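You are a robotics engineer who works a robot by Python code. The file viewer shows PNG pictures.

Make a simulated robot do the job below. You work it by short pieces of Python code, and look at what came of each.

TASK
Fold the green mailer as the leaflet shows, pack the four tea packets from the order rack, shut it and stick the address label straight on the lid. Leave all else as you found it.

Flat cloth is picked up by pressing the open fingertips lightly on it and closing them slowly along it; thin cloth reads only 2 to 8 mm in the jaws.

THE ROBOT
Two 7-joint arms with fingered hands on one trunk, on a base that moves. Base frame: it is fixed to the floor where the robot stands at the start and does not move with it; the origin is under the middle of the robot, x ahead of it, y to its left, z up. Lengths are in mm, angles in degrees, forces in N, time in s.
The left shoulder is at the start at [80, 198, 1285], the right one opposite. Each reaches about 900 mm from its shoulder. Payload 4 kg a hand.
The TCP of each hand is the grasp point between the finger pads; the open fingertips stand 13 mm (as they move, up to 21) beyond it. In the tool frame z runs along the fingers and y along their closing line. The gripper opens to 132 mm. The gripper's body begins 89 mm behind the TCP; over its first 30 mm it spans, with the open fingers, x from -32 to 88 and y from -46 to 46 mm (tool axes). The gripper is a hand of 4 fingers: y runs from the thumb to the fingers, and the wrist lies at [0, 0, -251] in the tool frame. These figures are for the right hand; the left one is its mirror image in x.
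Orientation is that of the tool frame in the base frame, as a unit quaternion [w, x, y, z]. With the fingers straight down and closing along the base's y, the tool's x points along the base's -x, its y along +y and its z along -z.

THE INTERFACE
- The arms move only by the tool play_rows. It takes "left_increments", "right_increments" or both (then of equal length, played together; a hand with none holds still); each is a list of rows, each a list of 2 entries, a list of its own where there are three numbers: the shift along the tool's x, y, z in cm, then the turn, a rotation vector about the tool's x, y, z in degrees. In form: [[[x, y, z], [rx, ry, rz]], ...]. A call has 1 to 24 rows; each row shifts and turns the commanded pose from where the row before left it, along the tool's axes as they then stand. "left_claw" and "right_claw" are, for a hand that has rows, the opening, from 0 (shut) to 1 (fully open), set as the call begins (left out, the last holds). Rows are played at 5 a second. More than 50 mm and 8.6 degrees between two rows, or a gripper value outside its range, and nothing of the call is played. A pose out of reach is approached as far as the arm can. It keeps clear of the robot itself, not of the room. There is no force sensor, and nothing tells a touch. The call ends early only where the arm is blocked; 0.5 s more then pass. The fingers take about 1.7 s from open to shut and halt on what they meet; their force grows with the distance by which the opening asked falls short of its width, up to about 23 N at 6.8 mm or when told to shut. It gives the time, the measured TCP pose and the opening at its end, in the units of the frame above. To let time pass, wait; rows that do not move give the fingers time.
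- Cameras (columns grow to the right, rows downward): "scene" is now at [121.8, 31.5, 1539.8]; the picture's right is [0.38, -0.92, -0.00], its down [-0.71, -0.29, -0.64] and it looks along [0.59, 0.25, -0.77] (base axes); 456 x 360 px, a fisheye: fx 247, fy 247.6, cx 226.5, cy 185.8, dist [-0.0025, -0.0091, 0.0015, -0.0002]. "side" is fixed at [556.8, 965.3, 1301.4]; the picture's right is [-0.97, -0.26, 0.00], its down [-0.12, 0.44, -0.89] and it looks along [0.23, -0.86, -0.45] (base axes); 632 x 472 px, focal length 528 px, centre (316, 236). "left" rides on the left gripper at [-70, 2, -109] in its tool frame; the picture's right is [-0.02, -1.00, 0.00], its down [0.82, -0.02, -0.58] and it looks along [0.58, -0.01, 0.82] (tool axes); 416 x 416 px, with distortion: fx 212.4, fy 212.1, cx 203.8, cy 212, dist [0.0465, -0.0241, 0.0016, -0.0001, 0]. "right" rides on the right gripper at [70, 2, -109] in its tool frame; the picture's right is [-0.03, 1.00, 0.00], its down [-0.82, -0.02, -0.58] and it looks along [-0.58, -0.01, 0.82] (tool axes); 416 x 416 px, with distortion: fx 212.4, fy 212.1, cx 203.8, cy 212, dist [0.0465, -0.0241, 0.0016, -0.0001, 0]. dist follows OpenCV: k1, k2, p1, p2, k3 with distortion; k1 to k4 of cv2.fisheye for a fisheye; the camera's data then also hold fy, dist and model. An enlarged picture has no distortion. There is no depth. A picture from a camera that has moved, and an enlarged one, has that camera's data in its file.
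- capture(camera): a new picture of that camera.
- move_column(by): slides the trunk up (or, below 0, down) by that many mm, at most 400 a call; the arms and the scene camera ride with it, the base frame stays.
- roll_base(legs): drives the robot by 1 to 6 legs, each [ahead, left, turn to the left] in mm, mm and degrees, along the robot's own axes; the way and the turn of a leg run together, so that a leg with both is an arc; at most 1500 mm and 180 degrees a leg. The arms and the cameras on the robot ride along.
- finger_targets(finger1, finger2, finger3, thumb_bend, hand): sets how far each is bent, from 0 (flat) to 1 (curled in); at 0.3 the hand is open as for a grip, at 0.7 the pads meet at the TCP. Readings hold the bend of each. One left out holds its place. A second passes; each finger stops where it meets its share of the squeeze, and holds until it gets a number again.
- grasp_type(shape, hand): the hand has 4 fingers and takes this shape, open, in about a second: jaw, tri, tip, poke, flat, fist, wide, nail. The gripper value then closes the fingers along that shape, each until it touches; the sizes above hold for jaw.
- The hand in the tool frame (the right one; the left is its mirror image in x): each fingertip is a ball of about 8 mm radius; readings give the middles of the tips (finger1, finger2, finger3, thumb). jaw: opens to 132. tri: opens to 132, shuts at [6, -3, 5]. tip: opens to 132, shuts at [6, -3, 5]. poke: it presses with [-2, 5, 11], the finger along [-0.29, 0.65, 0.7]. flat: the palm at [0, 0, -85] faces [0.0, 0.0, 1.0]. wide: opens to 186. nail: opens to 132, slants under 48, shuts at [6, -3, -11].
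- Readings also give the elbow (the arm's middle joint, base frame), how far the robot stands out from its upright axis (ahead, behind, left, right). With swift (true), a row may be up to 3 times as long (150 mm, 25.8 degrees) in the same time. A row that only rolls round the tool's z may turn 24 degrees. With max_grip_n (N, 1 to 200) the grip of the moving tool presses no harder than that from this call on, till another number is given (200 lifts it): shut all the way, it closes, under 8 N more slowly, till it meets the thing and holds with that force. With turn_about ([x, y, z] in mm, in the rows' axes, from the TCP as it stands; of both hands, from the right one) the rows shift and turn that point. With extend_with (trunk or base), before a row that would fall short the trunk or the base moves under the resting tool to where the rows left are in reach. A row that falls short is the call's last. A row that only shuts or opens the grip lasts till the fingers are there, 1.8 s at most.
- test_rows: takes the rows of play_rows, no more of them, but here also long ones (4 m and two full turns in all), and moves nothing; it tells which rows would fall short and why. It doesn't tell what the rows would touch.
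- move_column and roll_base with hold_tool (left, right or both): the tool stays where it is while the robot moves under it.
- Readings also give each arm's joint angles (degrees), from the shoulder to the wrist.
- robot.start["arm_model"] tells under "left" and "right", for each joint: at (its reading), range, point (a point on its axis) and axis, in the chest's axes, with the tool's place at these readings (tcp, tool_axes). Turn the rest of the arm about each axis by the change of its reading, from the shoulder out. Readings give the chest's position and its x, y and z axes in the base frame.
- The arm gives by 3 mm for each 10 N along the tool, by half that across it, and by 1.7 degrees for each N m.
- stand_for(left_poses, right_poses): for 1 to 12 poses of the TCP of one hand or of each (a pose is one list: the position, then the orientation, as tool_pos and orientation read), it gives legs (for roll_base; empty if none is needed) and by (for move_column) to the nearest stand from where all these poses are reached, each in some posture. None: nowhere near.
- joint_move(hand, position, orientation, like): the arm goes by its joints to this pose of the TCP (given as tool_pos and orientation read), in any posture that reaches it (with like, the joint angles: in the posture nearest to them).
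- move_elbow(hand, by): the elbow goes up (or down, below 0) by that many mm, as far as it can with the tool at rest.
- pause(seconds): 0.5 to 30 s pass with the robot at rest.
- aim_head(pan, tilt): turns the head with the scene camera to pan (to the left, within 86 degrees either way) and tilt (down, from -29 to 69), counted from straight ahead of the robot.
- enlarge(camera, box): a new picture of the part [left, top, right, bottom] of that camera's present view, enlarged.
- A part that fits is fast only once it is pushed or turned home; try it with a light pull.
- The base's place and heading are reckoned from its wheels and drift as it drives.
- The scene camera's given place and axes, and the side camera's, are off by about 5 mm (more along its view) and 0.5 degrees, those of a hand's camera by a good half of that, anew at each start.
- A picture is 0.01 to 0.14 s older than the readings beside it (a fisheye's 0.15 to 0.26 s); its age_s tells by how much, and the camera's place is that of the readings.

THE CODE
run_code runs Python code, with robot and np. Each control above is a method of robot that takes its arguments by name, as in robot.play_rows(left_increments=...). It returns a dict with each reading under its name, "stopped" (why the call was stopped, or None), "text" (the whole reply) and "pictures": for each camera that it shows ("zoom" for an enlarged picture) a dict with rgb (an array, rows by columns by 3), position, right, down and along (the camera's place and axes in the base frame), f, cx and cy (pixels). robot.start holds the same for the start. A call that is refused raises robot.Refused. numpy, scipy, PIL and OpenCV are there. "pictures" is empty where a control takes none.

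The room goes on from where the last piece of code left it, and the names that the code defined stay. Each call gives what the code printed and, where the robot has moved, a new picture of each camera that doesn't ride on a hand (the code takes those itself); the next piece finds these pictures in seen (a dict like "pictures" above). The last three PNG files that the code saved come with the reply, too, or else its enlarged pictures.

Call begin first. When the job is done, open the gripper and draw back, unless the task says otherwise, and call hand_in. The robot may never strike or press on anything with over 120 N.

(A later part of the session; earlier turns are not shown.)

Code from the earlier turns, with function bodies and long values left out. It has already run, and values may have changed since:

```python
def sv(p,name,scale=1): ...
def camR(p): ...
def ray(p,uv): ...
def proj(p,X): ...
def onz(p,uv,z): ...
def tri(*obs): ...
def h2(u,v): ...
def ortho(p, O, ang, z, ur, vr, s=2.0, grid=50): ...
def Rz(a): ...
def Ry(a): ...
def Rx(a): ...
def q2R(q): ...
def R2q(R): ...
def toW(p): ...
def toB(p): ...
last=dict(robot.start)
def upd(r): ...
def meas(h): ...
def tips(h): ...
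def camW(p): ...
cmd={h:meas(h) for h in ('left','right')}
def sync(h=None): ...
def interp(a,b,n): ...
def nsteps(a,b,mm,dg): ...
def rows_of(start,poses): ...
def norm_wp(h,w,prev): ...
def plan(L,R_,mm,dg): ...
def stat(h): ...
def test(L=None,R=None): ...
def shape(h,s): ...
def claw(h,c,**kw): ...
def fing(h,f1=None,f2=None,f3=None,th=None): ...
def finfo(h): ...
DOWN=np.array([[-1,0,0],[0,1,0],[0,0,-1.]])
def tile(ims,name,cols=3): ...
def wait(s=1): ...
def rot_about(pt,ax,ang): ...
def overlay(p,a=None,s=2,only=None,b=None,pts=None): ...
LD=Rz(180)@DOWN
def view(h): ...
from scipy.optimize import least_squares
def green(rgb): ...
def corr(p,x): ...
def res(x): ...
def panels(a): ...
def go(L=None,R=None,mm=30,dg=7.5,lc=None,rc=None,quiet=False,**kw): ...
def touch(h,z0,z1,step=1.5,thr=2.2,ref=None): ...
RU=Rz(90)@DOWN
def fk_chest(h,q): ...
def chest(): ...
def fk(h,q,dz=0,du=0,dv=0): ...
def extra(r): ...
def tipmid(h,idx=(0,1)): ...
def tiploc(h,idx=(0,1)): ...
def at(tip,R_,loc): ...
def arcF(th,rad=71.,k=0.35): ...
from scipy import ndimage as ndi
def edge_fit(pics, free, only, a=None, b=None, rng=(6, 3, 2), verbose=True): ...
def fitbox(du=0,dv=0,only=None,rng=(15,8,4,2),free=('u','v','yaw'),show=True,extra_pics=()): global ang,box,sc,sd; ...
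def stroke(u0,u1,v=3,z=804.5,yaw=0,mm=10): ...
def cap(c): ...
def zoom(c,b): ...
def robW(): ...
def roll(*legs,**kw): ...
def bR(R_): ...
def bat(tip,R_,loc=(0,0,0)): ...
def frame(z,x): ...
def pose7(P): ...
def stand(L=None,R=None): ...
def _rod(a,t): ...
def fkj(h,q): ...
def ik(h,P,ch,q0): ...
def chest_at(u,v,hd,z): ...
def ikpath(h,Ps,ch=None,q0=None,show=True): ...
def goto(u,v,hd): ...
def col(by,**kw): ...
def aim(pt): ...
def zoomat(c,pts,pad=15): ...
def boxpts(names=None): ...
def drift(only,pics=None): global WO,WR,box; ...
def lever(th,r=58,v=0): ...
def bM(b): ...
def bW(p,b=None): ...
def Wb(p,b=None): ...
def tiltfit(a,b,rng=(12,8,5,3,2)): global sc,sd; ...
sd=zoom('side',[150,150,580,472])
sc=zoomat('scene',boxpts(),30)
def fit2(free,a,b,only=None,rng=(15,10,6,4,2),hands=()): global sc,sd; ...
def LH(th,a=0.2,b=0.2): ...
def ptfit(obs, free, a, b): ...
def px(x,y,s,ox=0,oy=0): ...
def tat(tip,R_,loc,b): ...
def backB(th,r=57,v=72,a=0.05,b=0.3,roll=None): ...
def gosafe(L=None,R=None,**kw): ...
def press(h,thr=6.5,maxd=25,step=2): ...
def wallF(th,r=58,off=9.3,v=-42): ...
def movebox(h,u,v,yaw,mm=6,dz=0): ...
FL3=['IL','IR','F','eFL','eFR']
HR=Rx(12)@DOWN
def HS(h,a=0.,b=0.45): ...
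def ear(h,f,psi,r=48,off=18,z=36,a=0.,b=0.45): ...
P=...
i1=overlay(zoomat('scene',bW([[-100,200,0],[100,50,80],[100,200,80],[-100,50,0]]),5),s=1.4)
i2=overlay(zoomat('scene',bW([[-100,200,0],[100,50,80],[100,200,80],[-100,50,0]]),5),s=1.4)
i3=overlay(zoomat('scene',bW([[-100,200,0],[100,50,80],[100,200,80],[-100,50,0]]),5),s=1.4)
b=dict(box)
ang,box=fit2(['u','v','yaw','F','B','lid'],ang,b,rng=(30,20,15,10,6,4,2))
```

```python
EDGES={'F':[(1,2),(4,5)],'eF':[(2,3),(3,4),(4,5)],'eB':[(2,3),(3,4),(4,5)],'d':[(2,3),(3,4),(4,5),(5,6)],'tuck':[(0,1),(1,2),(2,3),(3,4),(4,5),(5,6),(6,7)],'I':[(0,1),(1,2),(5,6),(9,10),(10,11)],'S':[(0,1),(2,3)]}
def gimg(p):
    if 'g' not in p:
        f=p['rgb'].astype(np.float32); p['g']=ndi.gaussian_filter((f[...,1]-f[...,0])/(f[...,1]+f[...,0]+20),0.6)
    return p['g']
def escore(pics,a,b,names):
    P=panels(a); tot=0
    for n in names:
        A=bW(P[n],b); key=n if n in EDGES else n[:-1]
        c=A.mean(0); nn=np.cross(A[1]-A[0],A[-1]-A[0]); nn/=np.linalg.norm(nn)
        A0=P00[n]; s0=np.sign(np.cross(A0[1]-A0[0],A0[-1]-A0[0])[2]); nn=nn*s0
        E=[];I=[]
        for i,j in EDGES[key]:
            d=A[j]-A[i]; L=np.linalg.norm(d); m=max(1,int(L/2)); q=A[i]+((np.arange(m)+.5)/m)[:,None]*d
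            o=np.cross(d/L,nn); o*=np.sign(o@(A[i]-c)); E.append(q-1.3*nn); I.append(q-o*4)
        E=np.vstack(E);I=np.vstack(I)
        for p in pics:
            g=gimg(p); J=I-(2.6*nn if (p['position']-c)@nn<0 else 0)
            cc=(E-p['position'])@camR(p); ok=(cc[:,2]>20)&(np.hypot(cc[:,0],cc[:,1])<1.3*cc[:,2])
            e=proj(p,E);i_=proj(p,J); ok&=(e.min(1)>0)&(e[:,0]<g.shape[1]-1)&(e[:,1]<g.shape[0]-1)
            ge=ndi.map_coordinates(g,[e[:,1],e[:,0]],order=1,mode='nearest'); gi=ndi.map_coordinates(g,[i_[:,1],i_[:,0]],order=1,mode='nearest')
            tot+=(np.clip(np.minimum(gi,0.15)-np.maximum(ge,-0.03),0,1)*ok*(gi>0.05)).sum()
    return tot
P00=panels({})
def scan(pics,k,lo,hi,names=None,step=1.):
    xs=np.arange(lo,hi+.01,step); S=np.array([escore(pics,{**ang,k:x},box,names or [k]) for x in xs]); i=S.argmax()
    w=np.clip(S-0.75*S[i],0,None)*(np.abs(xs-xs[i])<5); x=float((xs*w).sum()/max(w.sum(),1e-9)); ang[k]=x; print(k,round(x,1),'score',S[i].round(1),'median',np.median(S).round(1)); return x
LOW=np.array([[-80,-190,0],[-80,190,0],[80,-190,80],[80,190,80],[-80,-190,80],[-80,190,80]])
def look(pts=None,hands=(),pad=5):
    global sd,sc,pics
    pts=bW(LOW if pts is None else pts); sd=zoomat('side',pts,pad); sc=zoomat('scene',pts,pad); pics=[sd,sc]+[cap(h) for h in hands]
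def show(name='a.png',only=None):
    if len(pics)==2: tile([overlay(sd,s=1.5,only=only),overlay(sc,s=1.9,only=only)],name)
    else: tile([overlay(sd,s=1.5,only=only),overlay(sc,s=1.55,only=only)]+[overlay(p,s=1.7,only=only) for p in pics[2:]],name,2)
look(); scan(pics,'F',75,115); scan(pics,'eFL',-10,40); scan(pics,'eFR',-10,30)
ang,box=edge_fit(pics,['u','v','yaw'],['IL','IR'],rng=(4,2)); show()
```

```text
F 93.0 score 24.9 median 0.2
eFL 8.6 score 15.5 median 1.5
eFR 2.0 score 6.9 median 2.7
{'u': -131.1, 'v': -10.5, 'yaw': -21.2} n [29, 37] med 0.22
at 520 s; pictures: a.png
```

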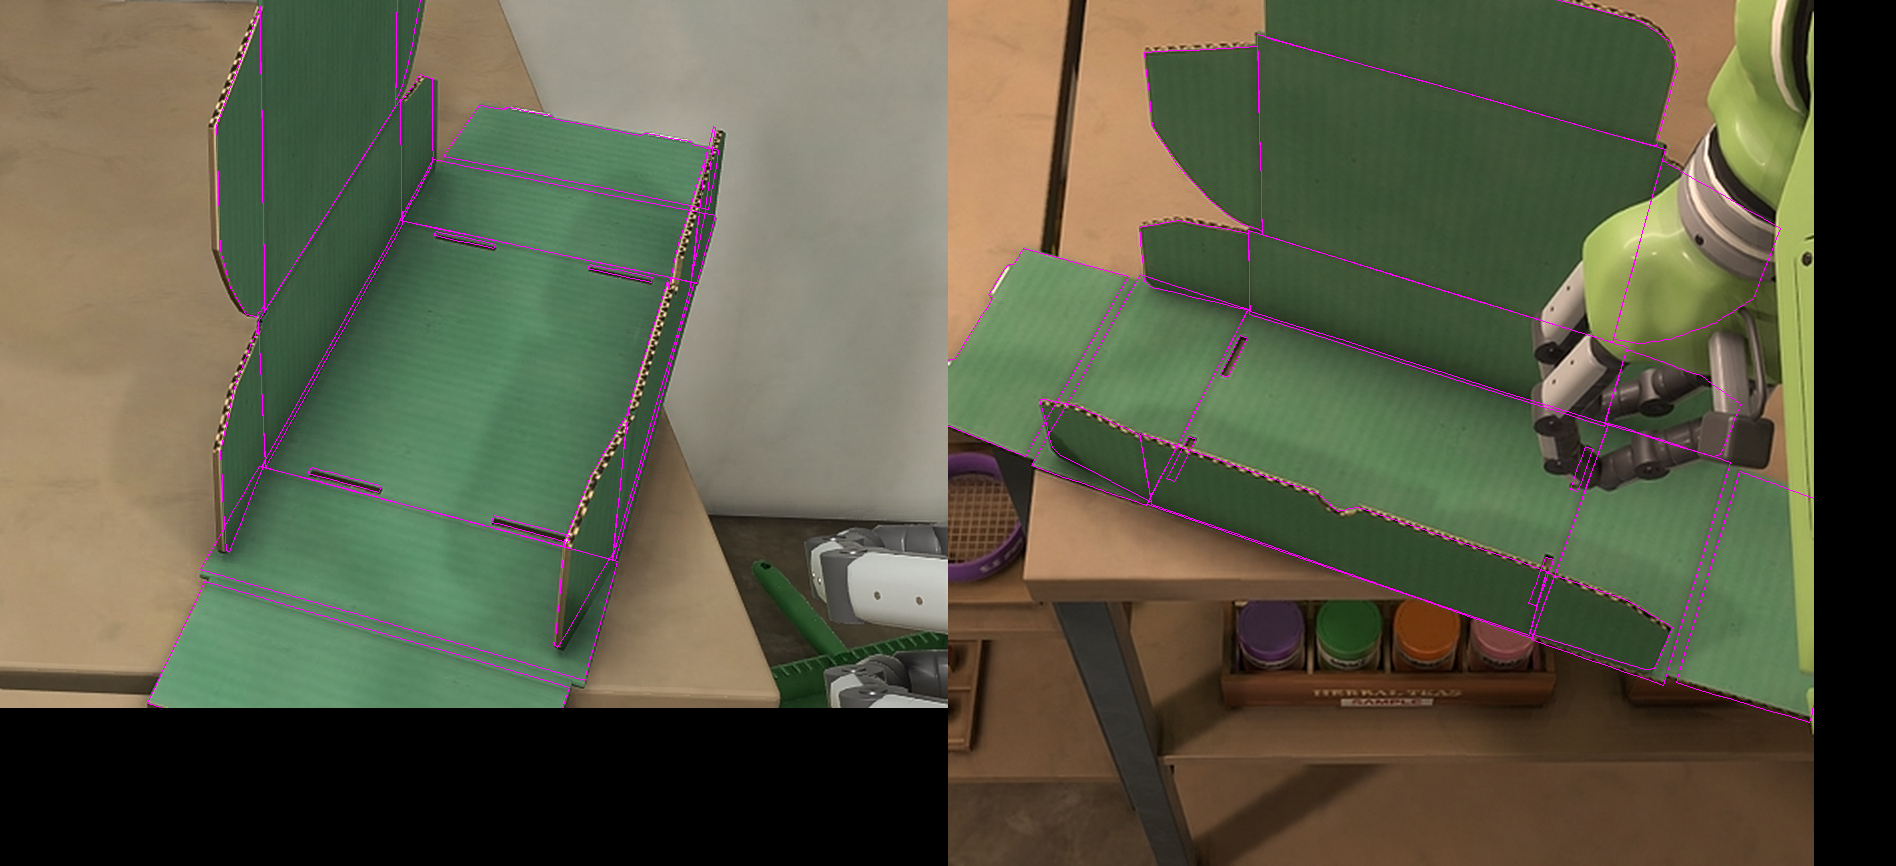

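```python
LK=(53.6,35,22)
def finger_pts(tip):
    x,y,z=tip; return x,y,z
def fchain(y,z):
    # y measured outward for this finger
    def f(q):
        a=np.array([q[0],q[0]-q[1],q[0]-1.85*q[1]]); return np.array([32,-91])+np.cumsum(np.c_[np.sin(a),np.cos(a)]*np.array(LK)[:,None],0)
    s=least_squares(lambda q:f(q)[-1]-[y,z],[0.5,0.6],bounds=([-1,0],[1.5,2])); P=f(s.x); P[-1]=[y,z]; return np.vstack([[32,-91],P])
_HC={}
def hand_sph(h,T):
    key=(h,tuple(np.round(np.ravel(T))))
    if key in _HC: return _HC[key]
    S=[];N=[]; m=1 if h=='right' else -1
    for i,(x,y,z) in enumerate(T):
        s=1 if i<2 else -1; P=fchain(s*y,z); Rr=[11.5,10,9,8]
        for k in range(3):
            n=int(LK[k]/4)
            for t in np.arange(1,n+1)/n:
                q=P[k]+(P[k+1]-P[k])*t; S.append([x,s*q[0],q[1],Rr[k]+(Rr[k+1]-Rr[k])*t]); N.append(f'f{i+1}'+['prox','mid','dist'][k]+('TIP' if k==2 and t==1 else ''))
    for x in(-20,0,20):
        for y in(-34,-17,0,17,34):
            for z in(-101,-115,-130): S.append([x,y,z,13]);N.append('body')
    for z in range(-145,-215,-15): S.append([0,0,z,33]);N.append('wrist')
    S.append([0,0,-245,52]);N.append('wrist')
    for z in(-108,-120,-132): S.append([-43*m,0,z,9]);N.append('block')
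    for x,z,r in((45,-122,7),(57,-122,7),(74,-115,16)): S.append([x*m,2,z,r]);N.append('cam')
    _HC[key]=(np.array(S),N); return _HC[key]
def TIPS(h,y1=5,z1=5,y2=None,z2=None):
    m=1 if h=='right' else -1; y2=y1 if y2 is None else y2; z2=z1 if z2 is None else z2
    return [[18*m,y1,z1],[-18*m,y1,z1],[-18*m,-y2,z2],[18*m,-y2,z2]]
def polydist(X,A,A0):
    nn=np.cross(A[1]-A[0],A[-1]-A[0]); nn/=np.linalg.norm(nn); nn=nn*np.sign(np.cross(A0[1]-A0[0],A0[-1]-A0[0])[2]); A=A-1.3*nn
    e1=(A[1]-A[0])/np.linalg.norm(A[1]-A[0]); e2=np.cross(nn,e1); M=np.c_[e1,e2]; a=(A-A[0])@M; x=(X-A[0])@M; hgt=(X-A[0])@nn
    b=np.roll(a,-1,0); d=b-a; t=np.clip(((x[:,None]-a)*d).sum(2)/(d*d).sum(1),0,1); C=a+t[...,None]*d; D=np.linalg.norm(x[:,None]-C,axis=2); k=D.argmin(1); c=C[np.arange(len(x)),k]
    with np.errstate(all='ignore'):
        ins=(((a[:,1]>x[:,None,1])!=(b[:,1]>x[:,None,1]))&(x[:,None,0]<d[:,0]*(x[:,None,1]-a[:,1])/d[:,1]+a[:,0])).sum(1)%2==1
    c[ins]=x[ins]; Q=A[0]+c@M.T; return np.linalg.norm(X-Q,axis=1)-1.3,Q,hgt
def clear(h,pose,T=None,a=None,lim=6,skip=(),pr=True):
    S,N=hand_sph(h,T if T is not None else last[h+'_fingertips']); Xw=pose[0]+S[:,:3]@pose[1].T; X=Wb(Xw); out={}
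    for n,A in panels(ang if a is None else a).items():
        if n.startswith('slot') or n in skip: continue
        d,Q,hg=polydist(X,A,P00[n]); d=d-S[:,3]; i=d.argmin()
        if d[i]<lim: out[n]=(round(float(d[i]),1),N[i],np.round(Q[i]),np.round((Q[i]-X[i])/np.linalg.norm(Q[i]-X[i]),1))
    d=Xw[:,2]-S[:,3]-800; d[(Xw[:,0]<-199-S[:,3])|((Xw[:,1]>190+S[:,3])&(Xw[:,0]<-90-S[:,3]))]=99; i=d.argmin()
    if d[i]<lim: out['table']=(round(float(d[i]),1),N[i])
    if pr: print('  '+'; '.join(f'{k} {v[0]} {v[1]} '+(' '.join(str(x) for x in v[2:])) for k,v in out.items()))
    return out
def pushed(h,pose,k,pan,lo,hi,T=None,a=None):
    # first angle from hi downward at which panel pan touches the hand
    S,N=hand_sph(h,T if T is not None else last[h+'_fingertips']); X=Wb(pose[0]+S[:,:3]@pose[1].T); a=dict(ang if a is None else a)
    for x in np.arange(hi,lo,-1. if hi>lo else 1.):
        a[k]=x; d,Q,_=polydist(X,panels(a)[pan],P00[pan]); d=d-S[:,3]; i=d.argmin()
        if d[i]<0: return x,N[i],np.round(Q[i]),np.round((Q[i]-X[i])/np.linalg.norm(Q[i]-X[i]),1)
def earpath(h,f,a0=0.):
    s=1 if h=='left' else -1
    pts=[(135,125),(118,123),(108,126),(98,128),(94,140),(86,150),(74,154),(60,157),(48,155),(37,149),(28,139),(22,127),(20,115),(21,104),(23,98)]
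    return [bat([f*u,s*v,36],HS(h,a0*np.interp(i,[3,9],[1,0])),[0,0,5]) for i,(u,v) in enumerate(pts)]
SH=TIPS('right')
for f,n in((-1,'eFR'),(1,'eBR')):
    for P_ in earpath('right',f):
        r=pushed('right',P_,n,n,-5,170,SH); print(np.round(Wb(P_[0])),r,end=''); clear('right',P_,SH,skip=[n],lim=3)
```

```text
[-135. -130.   38.] None  
[-118. -128.   38.] (np.float64(3.0), 'f2prox', array([ -68., -169.,   37.]), array([ 1. ,  0.1, -0.1]))  
[-108. -131.   38.] (np.float64(12.0), 'f2prox', array([ -58., -170.,   37.]), array([ 1. ,  0.2, -0.1]))  
[ -98. -133.   38.] (np.float64(24.0), 'f1mid', array([ -53., -148.,   64.]), array([ 0.9,  0.4, -0.2]))  
[ -94. -145.   38.] (np.float64(21.0), 'f1mid', array([ -52., -156.,   62.]), array([ 0.8,  0.5, -0.3]))  
[ -86. -155.   38.] (np.float64(25.0), 'f1mid', array([ -48., -159.,   60.]), array([ 0.8,  0.5, -0.2]))  
[ -74. -159.   38.] (np.float64(34.0), 'f1mid', array([ -42., -152.,   57.]), array([ 0.8,  0.6, -0. ]))  
[ -60. -162.   38.] (np.float64(44.0), 'f1mid', array([ -30., -153.,   56.]), array([ 0.7,  0.7, -0.1]))  
[ -48. -160.   38.] (np.float64(52.0), 'f1dist', array([ -23., -148.,   55.]), array([ 0.5,  0.8, -0.2]))  
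[ -37. -154.   38.] (np.float64(62.0), 'f1dist', array([ -20., -138.,   54.]), array([ 0.5,  0.9, -0. ]))  
[ -28. -144.   38.] (np.float64(77.0), 'f1distTIP', array([ -21., -123.,   52.]), array([ 0.2,  1. , -0. ]))  
[ -22. -132.   38.] (np.float64(92.0), 'f4distTIP', array([ -27., -110.,   52.]), array([-0.,  1.,  0.]))  
[ -20. -120.   38.] (np.float64(107.0), 'f4distTIP', array([-28., -99.,  53.]), array([-0.3,  1. ,  0. ]))  
[ -21. -109.   38.] (np.float64(124.0), 'f4mid', array([-50., -99.,  58.]), array([-0.6,  0.8,  0. ]))  
[ -23. -103.   38.] (np.float64(138.0), 'f4mid', array([-54., -95.,  58.]), array([-0.7,  0.7,  0. ]))  
[ 135. -130.   38.] None  
[ 118. -128.   38.] (np.float64(15.0), 'f4prox', array([  69., -152.,   65.]), array([-0.9,  0.3, -0.4]))  
[ 108. -131.   38.] (np.float64(26.0), 'f4mid', array([  61., -150.,   66.]), array([-0.9,  0.4, -0.2]))  
[  98. -133.   38.] (np.float64(43.0), 'f4mid', array([  67., -125.,   58.]), array([-0.7,  0.7,  0.1]))  
[  94. -145.   38.] (np.float64(33.0), 'f4mid', array([  56., -148.,   63.]), array([-0.8,  0.5,  0.1]))  
[  86. -155.   38.] (np.float64(34.0), 'f4mid', array([  54., -148.,   58.]), array([-0.8,  0.6,  0.1]))  
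[  74. -159.   38.] (np.float64(42.0), 'f4mid', array([  43., -151.,   58.]), array([-0.7,  0.7,  0.1]))  
[  60. -162.   38.] (np.float64(50.0), 'f4mid', array([  30., -153.,   58.]), array([-0.6,  0.8,  0.1]))  
[  48. -160.   38.] (np.float64(57.0), 'f4dist', array([  23., -148.,   57.]), array([-0.5,  0.8,  0.1]))  
[  37. -154.   38.] (np.float64(66.0), 'f4distTIP', array([  29., -134.,   53.]), array([-0.4,  0.9,  0. ]))  
[  28. -144.   38.] (np.float64(79.0), 'f4distTIP', array([  21., -123.,   53.]), array([-0.2,  1. ,  0. ]))  
[  22. -132.   38.] (np.float64(91.0), 'f1distTIP', array([  27., -111.,   52.]), array([ 0.,  1., -0.]))  
[  20. -120.   38.] (np.float64(104.0), 'f1distTIP', array([ 27., -99.,  52.]), array([ 0.2,  1. , -0. ]))  
[  21. -109.   38.] (np.float64(116.0), 'f1distTIP', array([ 30., -88.,  52.]), array([ 0.4,  0.9, -0. ]))  
[  23. -103.   38.] (np.float64(125.0), 'f1mid', array([ 52., -93.,  57.]), array([ 0.6,  0.8, -0.1]))
at 520 s; pictures: none, as the robot has not moved
```

```python
def HX(h,a=0.,b=0.58):
    s=1 if h=='left' else -1
    return frame([a,-s,-b],[s,0,0])   # camera toward the robot
def earpath(h,f,z=28,aa=0.):
    s=1 if h=='left' else -1
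    pts=[(122,160),(102,160),(88,160),(75,158),(64,152),(54,144),(47,134),(43,124),(42,118)]
    return [bat([f*u,s*v,z],HX(h,aa*np.interp(i,[2,7],[1,0])),[0,0,5]) for i,(u,v) in enumerate(pts)]
for f,n in((-1,'eFR'),(1,'eBR')):
    for P_ in earpath('right',f):
        r=pushed('right',P_,n,n,-5,170,SH); print(np.round(Wb(P_[0])),r,end=''); clear('right',P_,SH,skip=[n],lim=3)
OP=TIPS('left',74,5)
def brace(h,g,v,z): return bat([0,v,z],Rz(g)@(LD if h=='left' else DOWN),[0,0,5])
for g in(-38,38): clear('left',brace('left',g,25,8.5),OP,lim=12)
Lp=[bat([-30,200,150],frame([.2,-1,-1.5],[0.7,0,-1])),bat([-15,80,130],Rz(-38)@LD),brace('left',-38,25,90),brace('left',-38,25,14)]
test(L=Lp)
Rp=[bat([-90,-200,130],frame([0,1,-1.5],[-1,0,0])),bat([-130,-190,60],HX('right'),[0,0,5])]
test(R=Rp+earpath('right',-1)+[bat([0,-230,40],HX('right'),[0,0,5]),bat([125,-230,40],HX('right'),[0,0,5])]+earpath('right',1))
```

```text
[-122. -164.   31.] None  
[-102. -164.   31.] (np.float64(-2.0), 'f3dist', array([ -74., -178.,   15.]), array([ 1. , -0. , -0.1]))  
[ -88. -164.   31.] (np.float64(12.0), 'f2distTIP', array([ -62., -156.,   32.]), array([ 1. ,  0.2, -0.1]))  
[ -75. -162.   31.] (np.float64(29.0), 'f2distTIP', array([ -49., -151.,   32.]), array([ 0.9,  0.5, -0. ]))  
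[ -64. -156.   31.] (np.float64(45.0), 'f2distTIP', array([ -40., -143.,   32.]), array([ 0.7,  0.7, -0. ]))  
[ -54. -148.   31.] (np.float64(61.0), 'f2distTIP', array([ -32., -134.,   32.]), array([ 0.5,  0.9, -0. ]))  
[ -47. -138.   31.] (np.float64(76.0), 'f2distTIP', array([ -27., -123.,   32.]), array([ 0.2,  1. , -0. ]))  
[ -43. -128.   31.] (np.float64(89.0), 'f2mid', array([ -25., -113.,   54.]), array([ 0.,  1., -0.]))  
[ -42. -122.   31.] (np.float64(139.0), 'f1mid', array([ -68., -110.,   55.]), array([-0.8,  0.7,  0. ]))  F 0.4 f1mid [ -70. -112.   55.] [-0.9  0.4  0. ]
[ 122. -164.   31.] None  
[ 102. -164.   31.] (np.float64(6.0), 'f1mid', array([  74., -161.,   61.]), array([-1. ,  0.2, -0.1]))  
[  88. -164.   31.] (np.float64(22.0), 'f1mid', array([  61., -155.,   55.]), array([-0.9,  0.4,  0.1]))  
[  75. -162.   31.] (np.float64(37.0), 'f1mid', array([  49., -151.,   55.]), array([-0.8,  0.6,  0.1]))  
[  64. -156.   31.] (np.float64(51.0), 'f1mid', array([  40., -143.,   55.]), array([-0.6,  0.8,  0.1]))  
[  54. -148.   31.] (np.float64(65.0), 'f1mid', array([  32., -134.,   55.]), array([-0.4,  0.9,  0. ]))  
[  47. -138.   31.] (np.float64(78.0), 'f1mid', array([  27., -123.,   55.]), array([-0.2,  1. ,  0. ]))  
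[  43. -128.   31.] (np.float64(89.0), 'f1mid', array([  25., -113.,   54.]), array([-0.,  1.,  0.]))  
[  42. -122.   31.] (np.float64(111.0), 'f2distTIP', array([  63., -107.,   32.]), array([ 0.4,  0.9, -0. ]))  
  base 0.5 f1distTIP [-60. -22.  -1.] [ 0.  0. -1.]; F -0.7 f1mid [-71. -24.  31.] [-1.  -0.   0.1]; B 4.3 f3mid [76. 74. 29.] [ 1.   0.  -0.1]; table 3.0 f1distTIP 
  base 0.5 f1distTIP [ 31. -44.  -1.] [ 0. -0. -1.]; F -0.7 f4mid [-71.  74.  31.] [-1.   0.   0.1]; B 4.3 f2mid [ 76. -24.  29.] [ 1.   0.  -0.1]; table 3.0 f1distTIP 
every row is in reach
left fingertips at the last pose, as now bent (base frame): [[530.0, 232.0, 815.0], [554.0, 205.0, 816.0], [561.0, 212.0, 816.0], [536.0, 238.0, 816.0]]
right hand would fall short: row 2, 3, 4, 5, 6, 7, 8, 9, 10, 11, 12, 13, 14, 15, 16, 17, 18, 19, 20, 21, 22 (row 2: joint 5 at its end (1 is at the shoulder); short by 46.0 mm and 15.0 degrees; another posture of the arm reaches the last pose; with extend_with the robot looks for a place from which the rows are in reach)
right fingertips at the last pose, as now bent (base frame): [[550.0, 81.0, 836.0], [585.0, 74.0, 833.0], [584.0, 68.0, 826.0], [548.0, 75.0, 828.0]]
at 520 s; pictures: scene, side
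```

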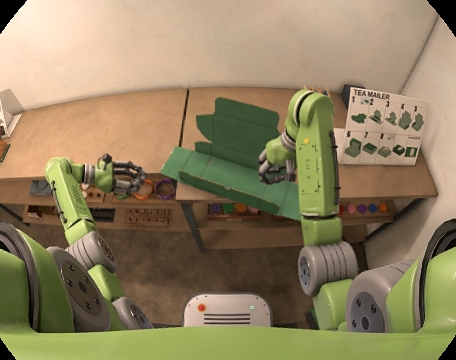

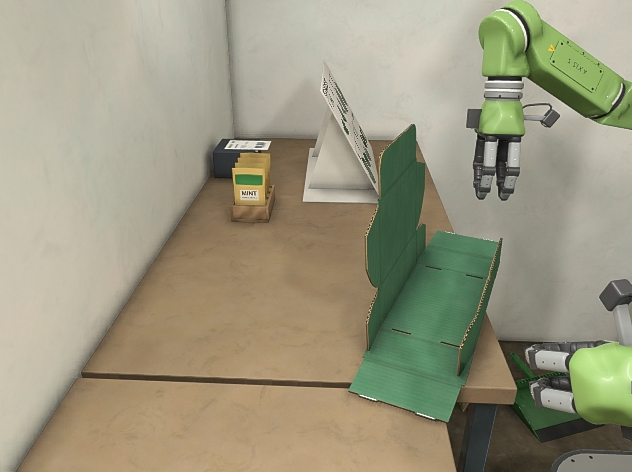

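```python
def earpath(h,f,z=28,aa=0.):
    s=1 if h=='left' else -1
    pts=[(122,160),(102,160),(88,160),(75,158),(64,152),(54,144),(47,134),(43,125)]
    return [bat([f*u,s*v,z],HX(h,aa*np.interp(i,[2,7],[1,0])),[0,0,5]) for i,(u,v) in enumerate(pts)]
print(last['left_joint angles'],last['right_joint angles'])
Pp=([-230,-250,1000],frame([0.3,.6,-1],[-1,0,0])); Pp=(np.array(Pp[0],float),Pp[1])
for j7 in(-120,-30,60,140):
    ikpath('right',[Pp],q0=[15,-30,80,60,80,-130,j7])
q,_,_=ik('right',Pp,chest(),[15,-30,80,60,80,-130,-30])
ikpath('right',Rp+earpath('right',-1)[::3]+earpath('right',1)[::3]+[bat([0,-77,28],HX('right'),[0,0,5]),bat([0,0,20],HR),bat([0,0,20],RU),bat([-70,0,60],Ry(-20)@RU)],q0=q)
```

```text
[37.7, -11.5, 74.6, 27.8, 108.1, -139.3, 40.9] [-4.0, -23.3, 83.0, 61.4, 117.9, 165.5, 26.4]
[  31.  -32.   93.   56.  101. -152.  -37.] e 0.0 J3 [-680. -140. 1155.] J4 [-539. -225. 1104.] J6 [-293. -375. 1209.]
[  31.  -32.   93.   56.  101. -152.  -37.] e 0.1 J3 [-680. -140. 1155.] J4 [-540. -225. 1104.] J6 [-293. -375. 1209.]
[  31.  -28.   84.   64.  111. -162.  -26.] e 0.0 J3 [-669. -147. 1148.] J4 [-533. -229. 1084.] J6 [-293. -375. 1209.]
[ 17. -64.  93.  37. 124. -29. 170.] e 267.7 J3 [-747. -144. 1223.] J4 [-639. -176. 1093.] J6 [-387. -251.  934.]
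[  22.  -52.   85.   78.   87. -136.  -28.] e 0.0 J3 [-726. -137. 1194.] J4 [-615. -182. 1072.] J6 [-338. -294. 1142.]
[  39.  -50.   67.   71.  106. -131.  -53.] e 0.4 J3 [-704. -107. 1189.] J4 [-639. -158. 1039.] J6 [-401. -347.  991.]
[  32.  -45.   60.   70.   99. -118.  -60.] e 0.0 J3 [-704. -125. 1178.] J4 [-638. -165. 1024.] J6 [-383. -322.  959.]
[  30.  -35.   58.   62.   98. -117.  -59.] e 0.0 J3 [-686. -139. 1159.] J4 [-600. -188. 1019.] J6 [-338. -337.  959.]
[  25.  -29.   56.   59.   96. -111.  -59.] e 0.0 J3 [-676. -153. 1149.] J4 [-578. -199. 1016.] J6 [-303. -325.  959.]
[  27.   20.   32.   26.   94. -107.  -69.] e 0.5 J3 [-552. -212. 1138.] J4 [-415. -281. 1061.] J6 [-156. -410.  960.]
[  27.    3.   44.   35.   95. -110.  -65.] e 0.1 J3 [-594. -191. 1129.] J4 [-463. -258. 1040.] J6 [-198. -392.  959.]
[  24.   -5.   48.   40.   94. -108.  -63.] e 0.0 J3 [-617. -180. 1129.] J4 [-489. -238. 1031.] J6 [-216. -359.  959.]
[  16.  -18.   53.   49.   91. -100.  -61.] e 0.1 J3 [-652. -173. 1136.] J4 [-529. -208. 1021.] J6 [-239. -289.  959.]
[ -16.   -0.   60.   35.   44. -107.  -19.] e 0.1 J3 [-603. -187. 1129.] J4 [-446. -143. 1076.] J6 [-150.  -59. 1068.]
[ -20.   12.   46.   39.   41. -120.  -98.] e 0.1 J3 [-570. -175. 1132.] J4 [-419. -118. 1073.] J6 [-131.  -10. 1074.]
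[ -35.  -15.   60.   63.   23. -118.  -87.] e 0.3 J3 [-639. -213. 1135.] J4 [-522. -129. 1040.] J6 [-277.   46. 1099.]
at 520 s; pictures: none, as the robot has not moved
```

```python
col(60); roll([-200,0,0])
def jmove(h,P,like):
    p7=pose7(P); upd(robot.joint_move(hand=h,position=p7[:3],orientation=p7[3:],like=[float(x) for x in like])); wait(0.5); sync(h); print(last[h+'_joint angles'],meas(h)[0])
Pq=(np.array([-400,-230,1030.]),frame([0.3,.6,-1],[-1,0,0]))
q,e,_=ik('right',Pq,chest(),[25,-25,80,56,101,-150,-37]); print(q,e)
jmove('right',Pq,q)
```

```text
chest [-670.4   11.4 1356.6]
robot (array([-886.5,   11.8]), np.float64(0.07482796077338527))
[  25.9  -20.4   75.7   60.6   94.  -144.8  -38.9] 0.012583715644970543
[26.7, -23.7, 76.8, 62.6, 94.1, -144.6, -40.1] [-400.7 -229.6 1030. ]
at 535 s; pictures: scene, side
```

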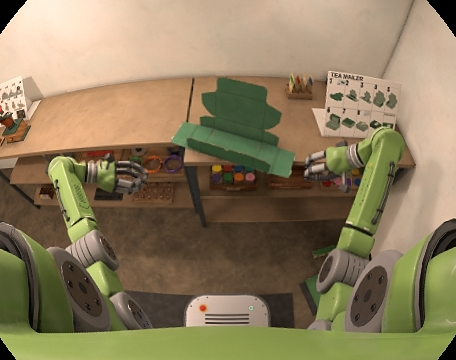

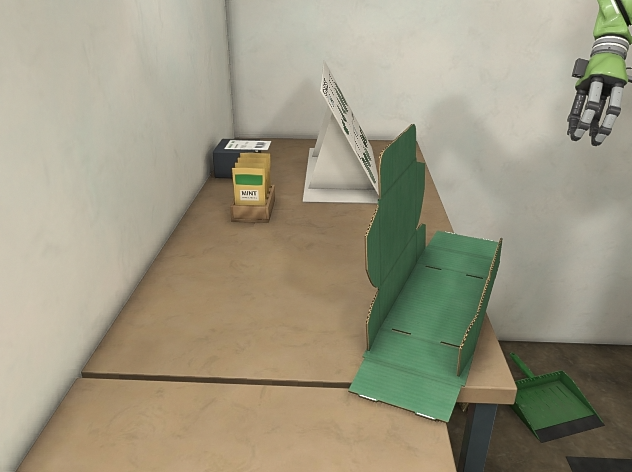

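```python
goto(-712,5,0); col(-65); aim([-130,-10,830]); wait(0.5)
drift(['IL','IR','tuck','dL','dR']); ang,box=fit2(['u','v','yaw','B','lid'],ang,box,only=['IL','IR','tuck','dL','dR','eBL','eBR'],rng=(6,4,2))
Lp=[bat([-30,200,150],frame([.2,-1,-1.5],[0.7,0,-1])),bat([-15,80,130],Rz(-38)@LD),brace('left',-38,25,100)]
gosafe(L=Lp,lc=0.75); wait(1); finfo('left')
go(L=[brace('left',-38,25,14)],mm=15); sync('left'); go(L=[brace('left',-38,25,13)],lc=1.0); wait(1); finfo('left')
press('left',8); finfo('left'); print(Wb(tips('left')))
look(); scan(pics,'F',75,105); ang,box=edge_fit(pics,['u','v','yaw'],['IL','IR'],rng=(4,2)); show()
```

```text
robot (array([-710.,    5.]), np.float64(0.4748279607733856))
chest [-698.8    5.6 1300.8]
{'u': -132.1, 'v': -11.3, 'yaw': -21.3} n [143] med 0.56
{'u': -131.3, 'v': -7.3, 'yaw': -20.7} n [181] med 0.61
{'u': -131.7, 'v': -11.4, 'yaw': -21.3, 'B': 83.9, 'lid': 2.3} n [176, 211] med 0.43
left p [-124.8   12.1  908.5] err [-2.1  0.2  1. ] rot [0.3 0.1 0. ] open 97.5 t 547.8
left jaw 97.5 [0.4, 0.4, 0.4, 0.41] [[-17.5, 58.1, 4.6], [17.9, 56.9, 4.4], [17.5, -57.7, 6.2], [-17.5, -57.3, 5.2]]
left p [-124.7   12.2  822.3] err [-2.1  0.3  0.8] rot [0.2 0.1 0. ] open 97.5 t 550.4
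left p [-121.3   11.6  820.3] err [ 1.4 -0.3 -0.2] rot [-0.1  0.2  0. ] open 126.7 t 551.1
left jaw 131.9 [0.3, 0.29, 0.29, 0.3] [[-17.7, 73.9, 5.6], [18.1, 73.8, 6.0], [18.4, -73.6, 5.8], [-19.0, -74.0, 5.7]]
[(818.5, -0.4), (816.5, -0.3), (814.5, 1.1), (812.5, 1.5), (810.5, 3.4), (808.5, 5.4), (806.5, 7.2), (804.5, 9.1)]
left jaw 131.2 [0.29, 0.29, 0.3, 0.29] [[-18.2, 75.8, 4.4], [18.2, 74.9, 5.3], [17.7, -74.1, 5.2], [-19.4, -74.3, 5.0]]
[[-59.3 -23.6   6.5]
 [-30.2 -45.4   5.7]
 [ 61.7  71.9   6.1]
 [ 32.6  95.    6.1]]
F 92.0 score 27.2 median 0.9
{'u': -131.9, 'v': -11.6, 'yaw': -21.3} n [13, 45] med 0.19
at 557 s; pictures: scene, side, a.png
```

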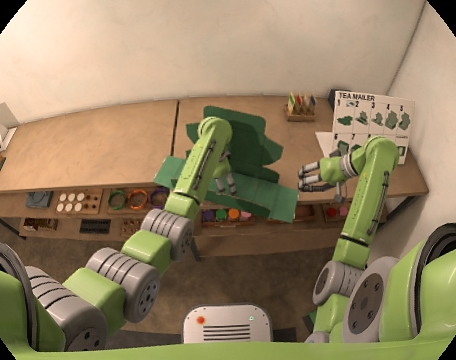

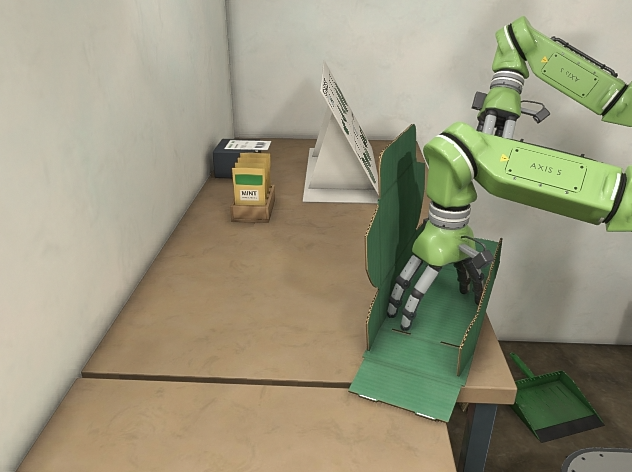

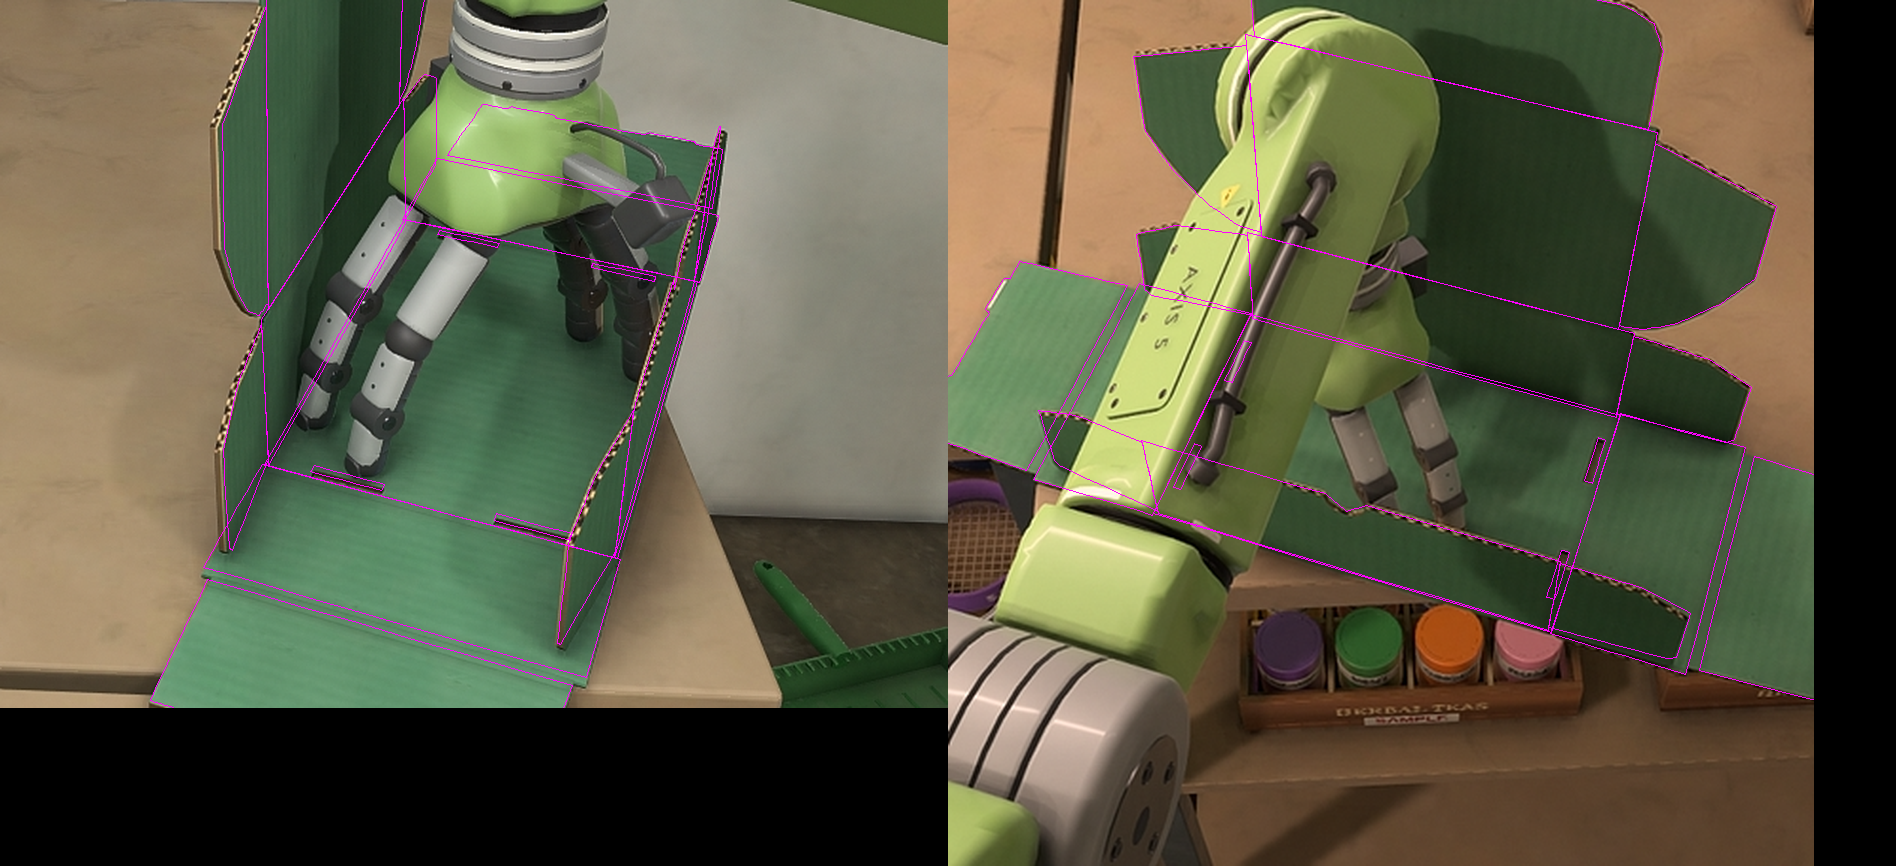

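```python
EP=earpath('right',-1)
gosafe(R=[bat([-90,-200,130],frame([0,1,-1.5],[-1,0,0])),bat([-125,-175,70],HX('right'),[0,0,5]),EP[0]])
gosafe(R=EP[1:5],mm=5); finfo('right'); stat('left')
look(); ang,box=edge_fit(pics,['u','v','yaw'],['IL','IR','tuck','dL','dR'],rng=(8,4,2)); scan(pics,'F',75,115); scan(pics,'eFR',10,70); show()
```

```text
STOPPED: stopped in row 5 (right hand): the arm was blocked (arm near the robot's body); the commanded pose is now the measured one
NOTE ["stopped in row 5 (right hand): the arm was blocked (arm near the robot's body); the commanded pose is now the measured one"]
right p [-272.7 -182.1  940.3] err [ 32.5 -61.7 107.3] rot [-25.9   6.3   2.3] open 0.0 t 558.4
Traceback (most recent call last):
  File "code83", line 3, in <module>
    gosafe(R=[bat([-90,-200,130],frame([0,1,-1.5],[-1,0,0])),bat([-125,-175,70],HX('right'),[0,0,5]),EP[0]])
    ~~~~~~^^^^^^^^^^^^^^^^^^^^^^^^^^^^^^^^^^^^^^^^^^^^^^^^^^^^^^^^^^^^^^^^^^^^^^^^^^^^^^^^^^^^^^^^^^^^^^^^^^
  File "code66", line 7, in gosafe
    return go(L=L,R=R,**kw)
  File "code17", line 25, in go
    raise RuntimeError('move ended early')
RuntimeError: move ended early
at 558 s; pictures: scene, side
```

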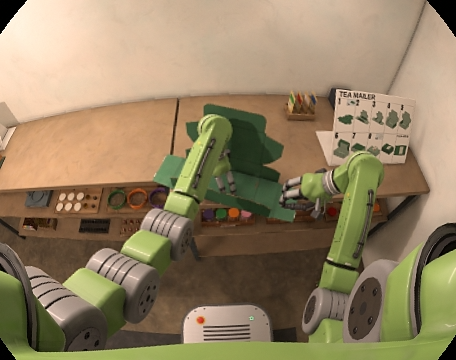

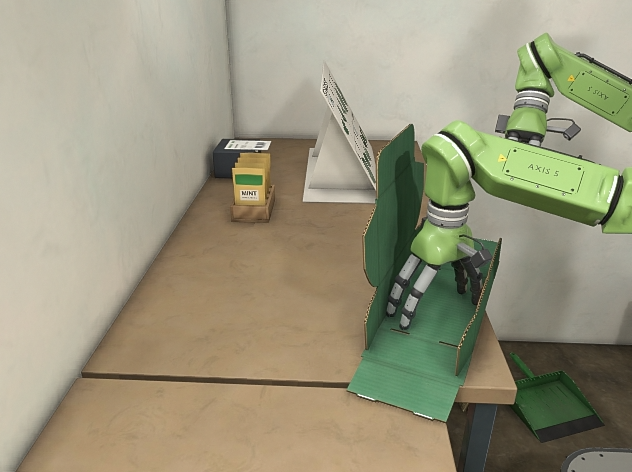

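```python
print(last['right_joint angles'],last['right_elbow'],chest()[0]); stat('left'); print(Wb(tips('left')))
look(); ang,box=edge_fit(pics,['u','v','yaw'],['IL','IR','tuck','dL','dR'],rng=(8,4,2)); print(Wb(tips('left')))
EP=earpath('right',-1)
Pa=[bat([-40,-240,110],HX('right',0,1.0),[0,0,5]),bat([-50,-230,45],HX('right'),[0,0,5]),bat([-118,-215,40],HX('right'),[0,0,5]),EP[0]]
ikpath('right',Pa+EP[1:3]); test(R=Pa+EP[1:])
```

```text
[21.7, -40.3, 78.9, 76.1, 90.5, -140.7, -26.3] [116.3, -89.6, 1057.2] [-698.1    4.6 1298.5]
left p [-118.2   12.2  815.5] err [ 4.5  0.3 11. ] rot [-0.1 -0.2 -0.1] open 132.1 t 558.4
[[-53.9 -17.3   7.2]
 [-25.9 -40.4   5.7]
 [ 62.6  74.    6.8]
 [ 35.3  95.7   6.9]]
{'u': -129.9, 'v': -12.2, 'yaw': -21.5} n [49, 104] med 0.51
[[-55.8 -17.6   7.2]
 [-27.8 -40.6   5.7]
 [ 60.4  74.    6.8]
 [ 33.   95.6   6.9]]
[  32.  -28.   71.   61.   99. -138.  -35.] e 0.3 J3 [-700. -153. 1148.] J4 [-580. -228. 1052.] J6 [-322. -389. 1094.]
[  37.  -21.   55.   55.  105. -129.  -53.] e 0.0 J3 [-683. -157. 1140.] J4 [-585. -231. 1020.] J6 [-342. -414.  976.]
[  38.  -37.   59.   66.  105. -129.  -54.] e 0.1 J3 [-715. -132. 1163.] J4 [-639. -190. 1020.] J6 [-400. -375.  971.]
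[  27.  -38.   54.   70.   97. -114.  -58.] e 0.1 J3 [-725. -147. 1164.] J4 [-652. -184. 1013.] J6 [-383. -323.  959.]
[  27.  -33.   54.   67.   97. -114.  -58.] e 0.0 J3 [-717. -152. 1157.] J4 [-635. -193. 1011.] J6 [-365. -330.  959.]
[  26.  -30.   53.   64.   97. -114.  -58.] e 0.4 J3 [-710. -156. 1152.] J4 [-622. -199. 1011.] J6 [-352. -335.  959.]
every row is in reach
right fingertips at the last pose, as now bent (base frame): [[463.0, 89.0, 838.0], [498.0, 82.0, 835.0], [498.0, 77.0, 828.0], [461.0, 83.0, 830.0]]
at 558 s; pictures: scene, side, 729_zoom.png, 731_zoom.png
```

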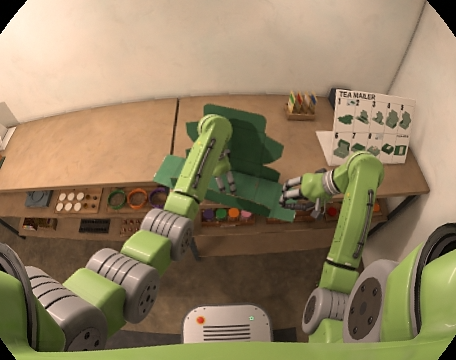

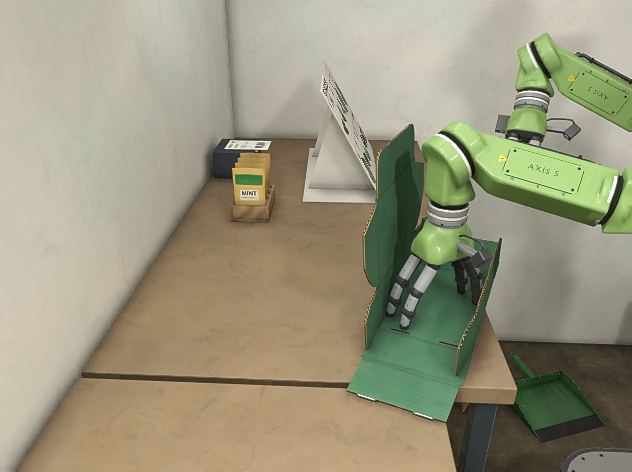

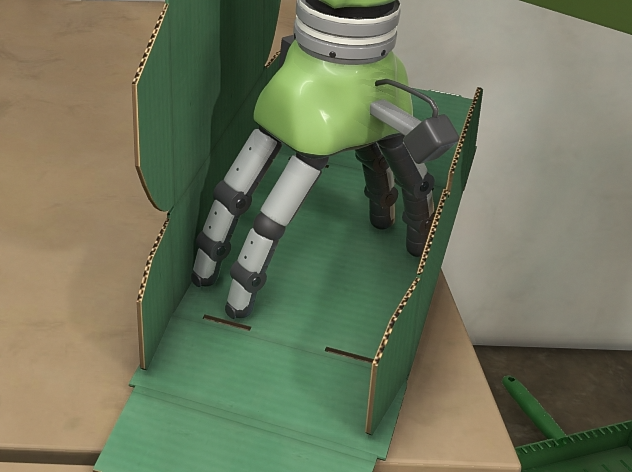

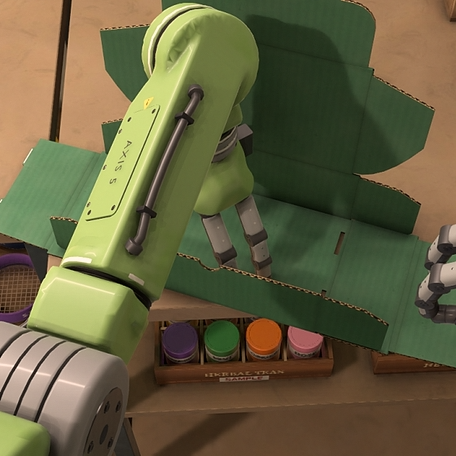

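```python
go(R=Pa,mm=20,dg=5); print(last['right_joint angles'])
go(R=EP[1:5],mm=5); finfo('right'); stat('left')
look(); ang,box=edge_fit(pics,['u','v','yaw'],['IL','IR','tuck','dL','dR'],rng=(8,4,2)); scan(pics,'F',75,115); scan(pics,'eFR',10,70); show()
```

```text
right p [-306.4 -120.5  835. ] err [-2.8 -0.   2. ] rot [-0.1 -0.  -0.1] open 0.0 t 561.7
[28.5, -40.9, 56.0, 71.6, 97.9, -115.4, -58.7]
right p [-249.8 -134.3  834.1] err [-3.  -0.1  1.1] rot [-0.1 -0.1 -0.2] open 0.0 t 564.8
right jaw 0.0 [0.71, 0.72, 0.71, 0.7] [[18.5, 6.8, 4.3], [-17.9, 4.2, 5.2], [-18.6, -4.4, 4.2], [18.6, -2.9, 4.2]]
left p [-118.3   11.3  816.4] err [ 4.4 -0.6 11.9] rot [-0.2 -0.3  0.2] open 131.5 t 564.8
{'u': -126.7, 'v': -12.2, 'yaw': -21.4} n [41, 92] med 0.35
F 91.0 score 22.5 median 0.9
eFR 38.6 score 8.1 median 2.0
at 565 s; pictures: scene, side, a.png
```

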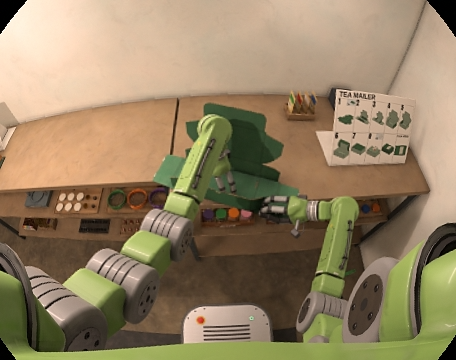

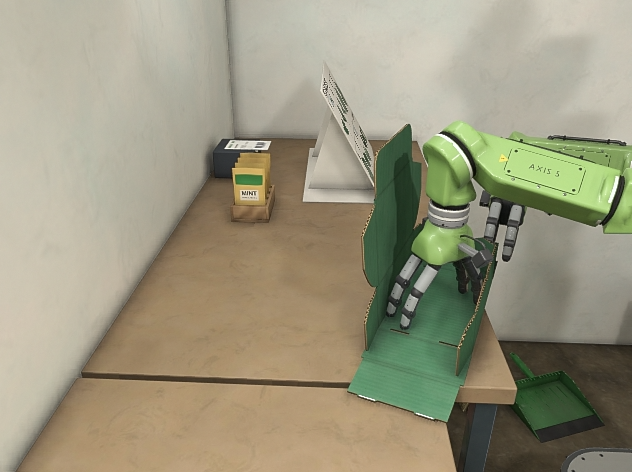

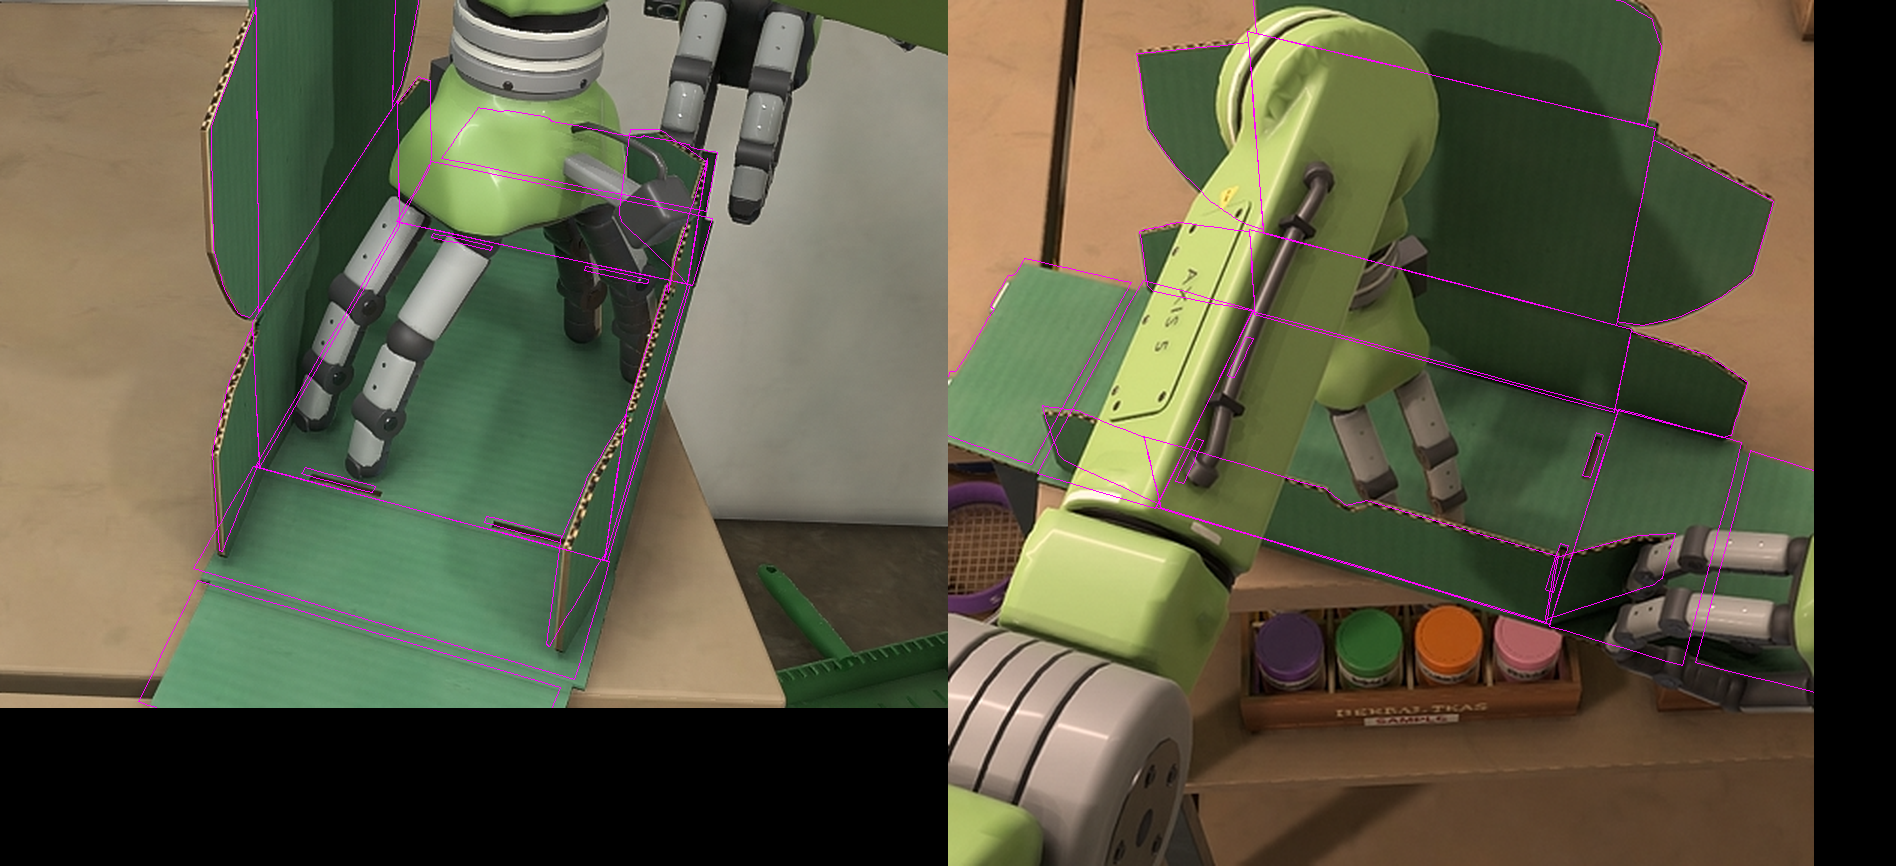

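```python
def pose_fit(extra=()):
    global ang,box
    ang,box=edge_fit(pics,['u','v','yaw'],['IL','IR','SL','SR']+list(extra),rng=(6,4,2))
def lid_fit():
    global ang
    P=[zoomat('side',boxpts(['lid','tuck','dL','dR','B']),10),zoomat('scene',boxpts(['lid','tuck','dL','dR','B']),10)]
    ang,_=edge_fit(P,['B','lid'],['tuck','dL','dR','eBL','eBR'],rng=(10,6,4,2))
pose_fit(); lid_fit(); sync('right')
def EX(h,u,v,z=28): return bat([u,v*(1 if h=='left' else -1),z],HX(h),[0,0,5])
go(R=earpath('right',-1)[5:],mm=5); go(R=[EX('right',-25,123),EX('right',-10,121)],mm=5)
go(R=[EX('right',-8,108),EX('right',-9,98)],mm=4); print(Wb(tips('right')))
look(); scan(pics,'F',70,115); scan(pics,'eFR',90,140); i1=overlay(sc,s=1.6)
go(R=[EX('right',-10,150),EX('right',0,200,40)],mm=12)
look(); pose_fit(); scan(pics,'F',70,115); scan(pics,'eFR',50,110); show(); i1.save('b.png')
```

```text
{'u': -129.2, 'v': -12.3, 'yaw': -20.9} n [29, 53] med 0.19
{'B': 83.0, 'lid': 2.1} n [110, 127] med 0.46
right p [-214.7 -117.3  833.1] err [0.9 0.4 0.1] rot [ 0.1 -0.1  0.2] open 0.0 t 567.8
right p [-183.5 -125.9  833.4] err [-0.1 -0.1  0.4] rot [ 0.1 -0.   0.2] open 0.0 t 569.9
right p [-174.  -105.3  834.2] err [ 0.2 -0.6  1.2] rot [ 0.1 -0.   0.2] open 0.0 t 571.6
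[[ -27.1  -95.8   35.4]
 [   9.3  -96.1   32.7]
 [  10.  -101.3   25.8]
 [ -27.2 -100.7   27.1]]
F 91.4 score 13.6 median 0.5
eFR 123.1 score 3.5 median 1.1
right p [-199.8 -203.2  846. ] err [ 2.5 -0.1  1. ] rot [ 0.  -0.1  0.2] open 0.0 t 574.1
{'u': -127.5, 'v': -11.5, 'yaw': -20.1} n [31, 64] med 0.2
F 88.0 score 16.0 median 0.9
eFR 79.4 score 5.8 median 1.7
at 574 s; pictures: scene, side, a.png, b.png
```

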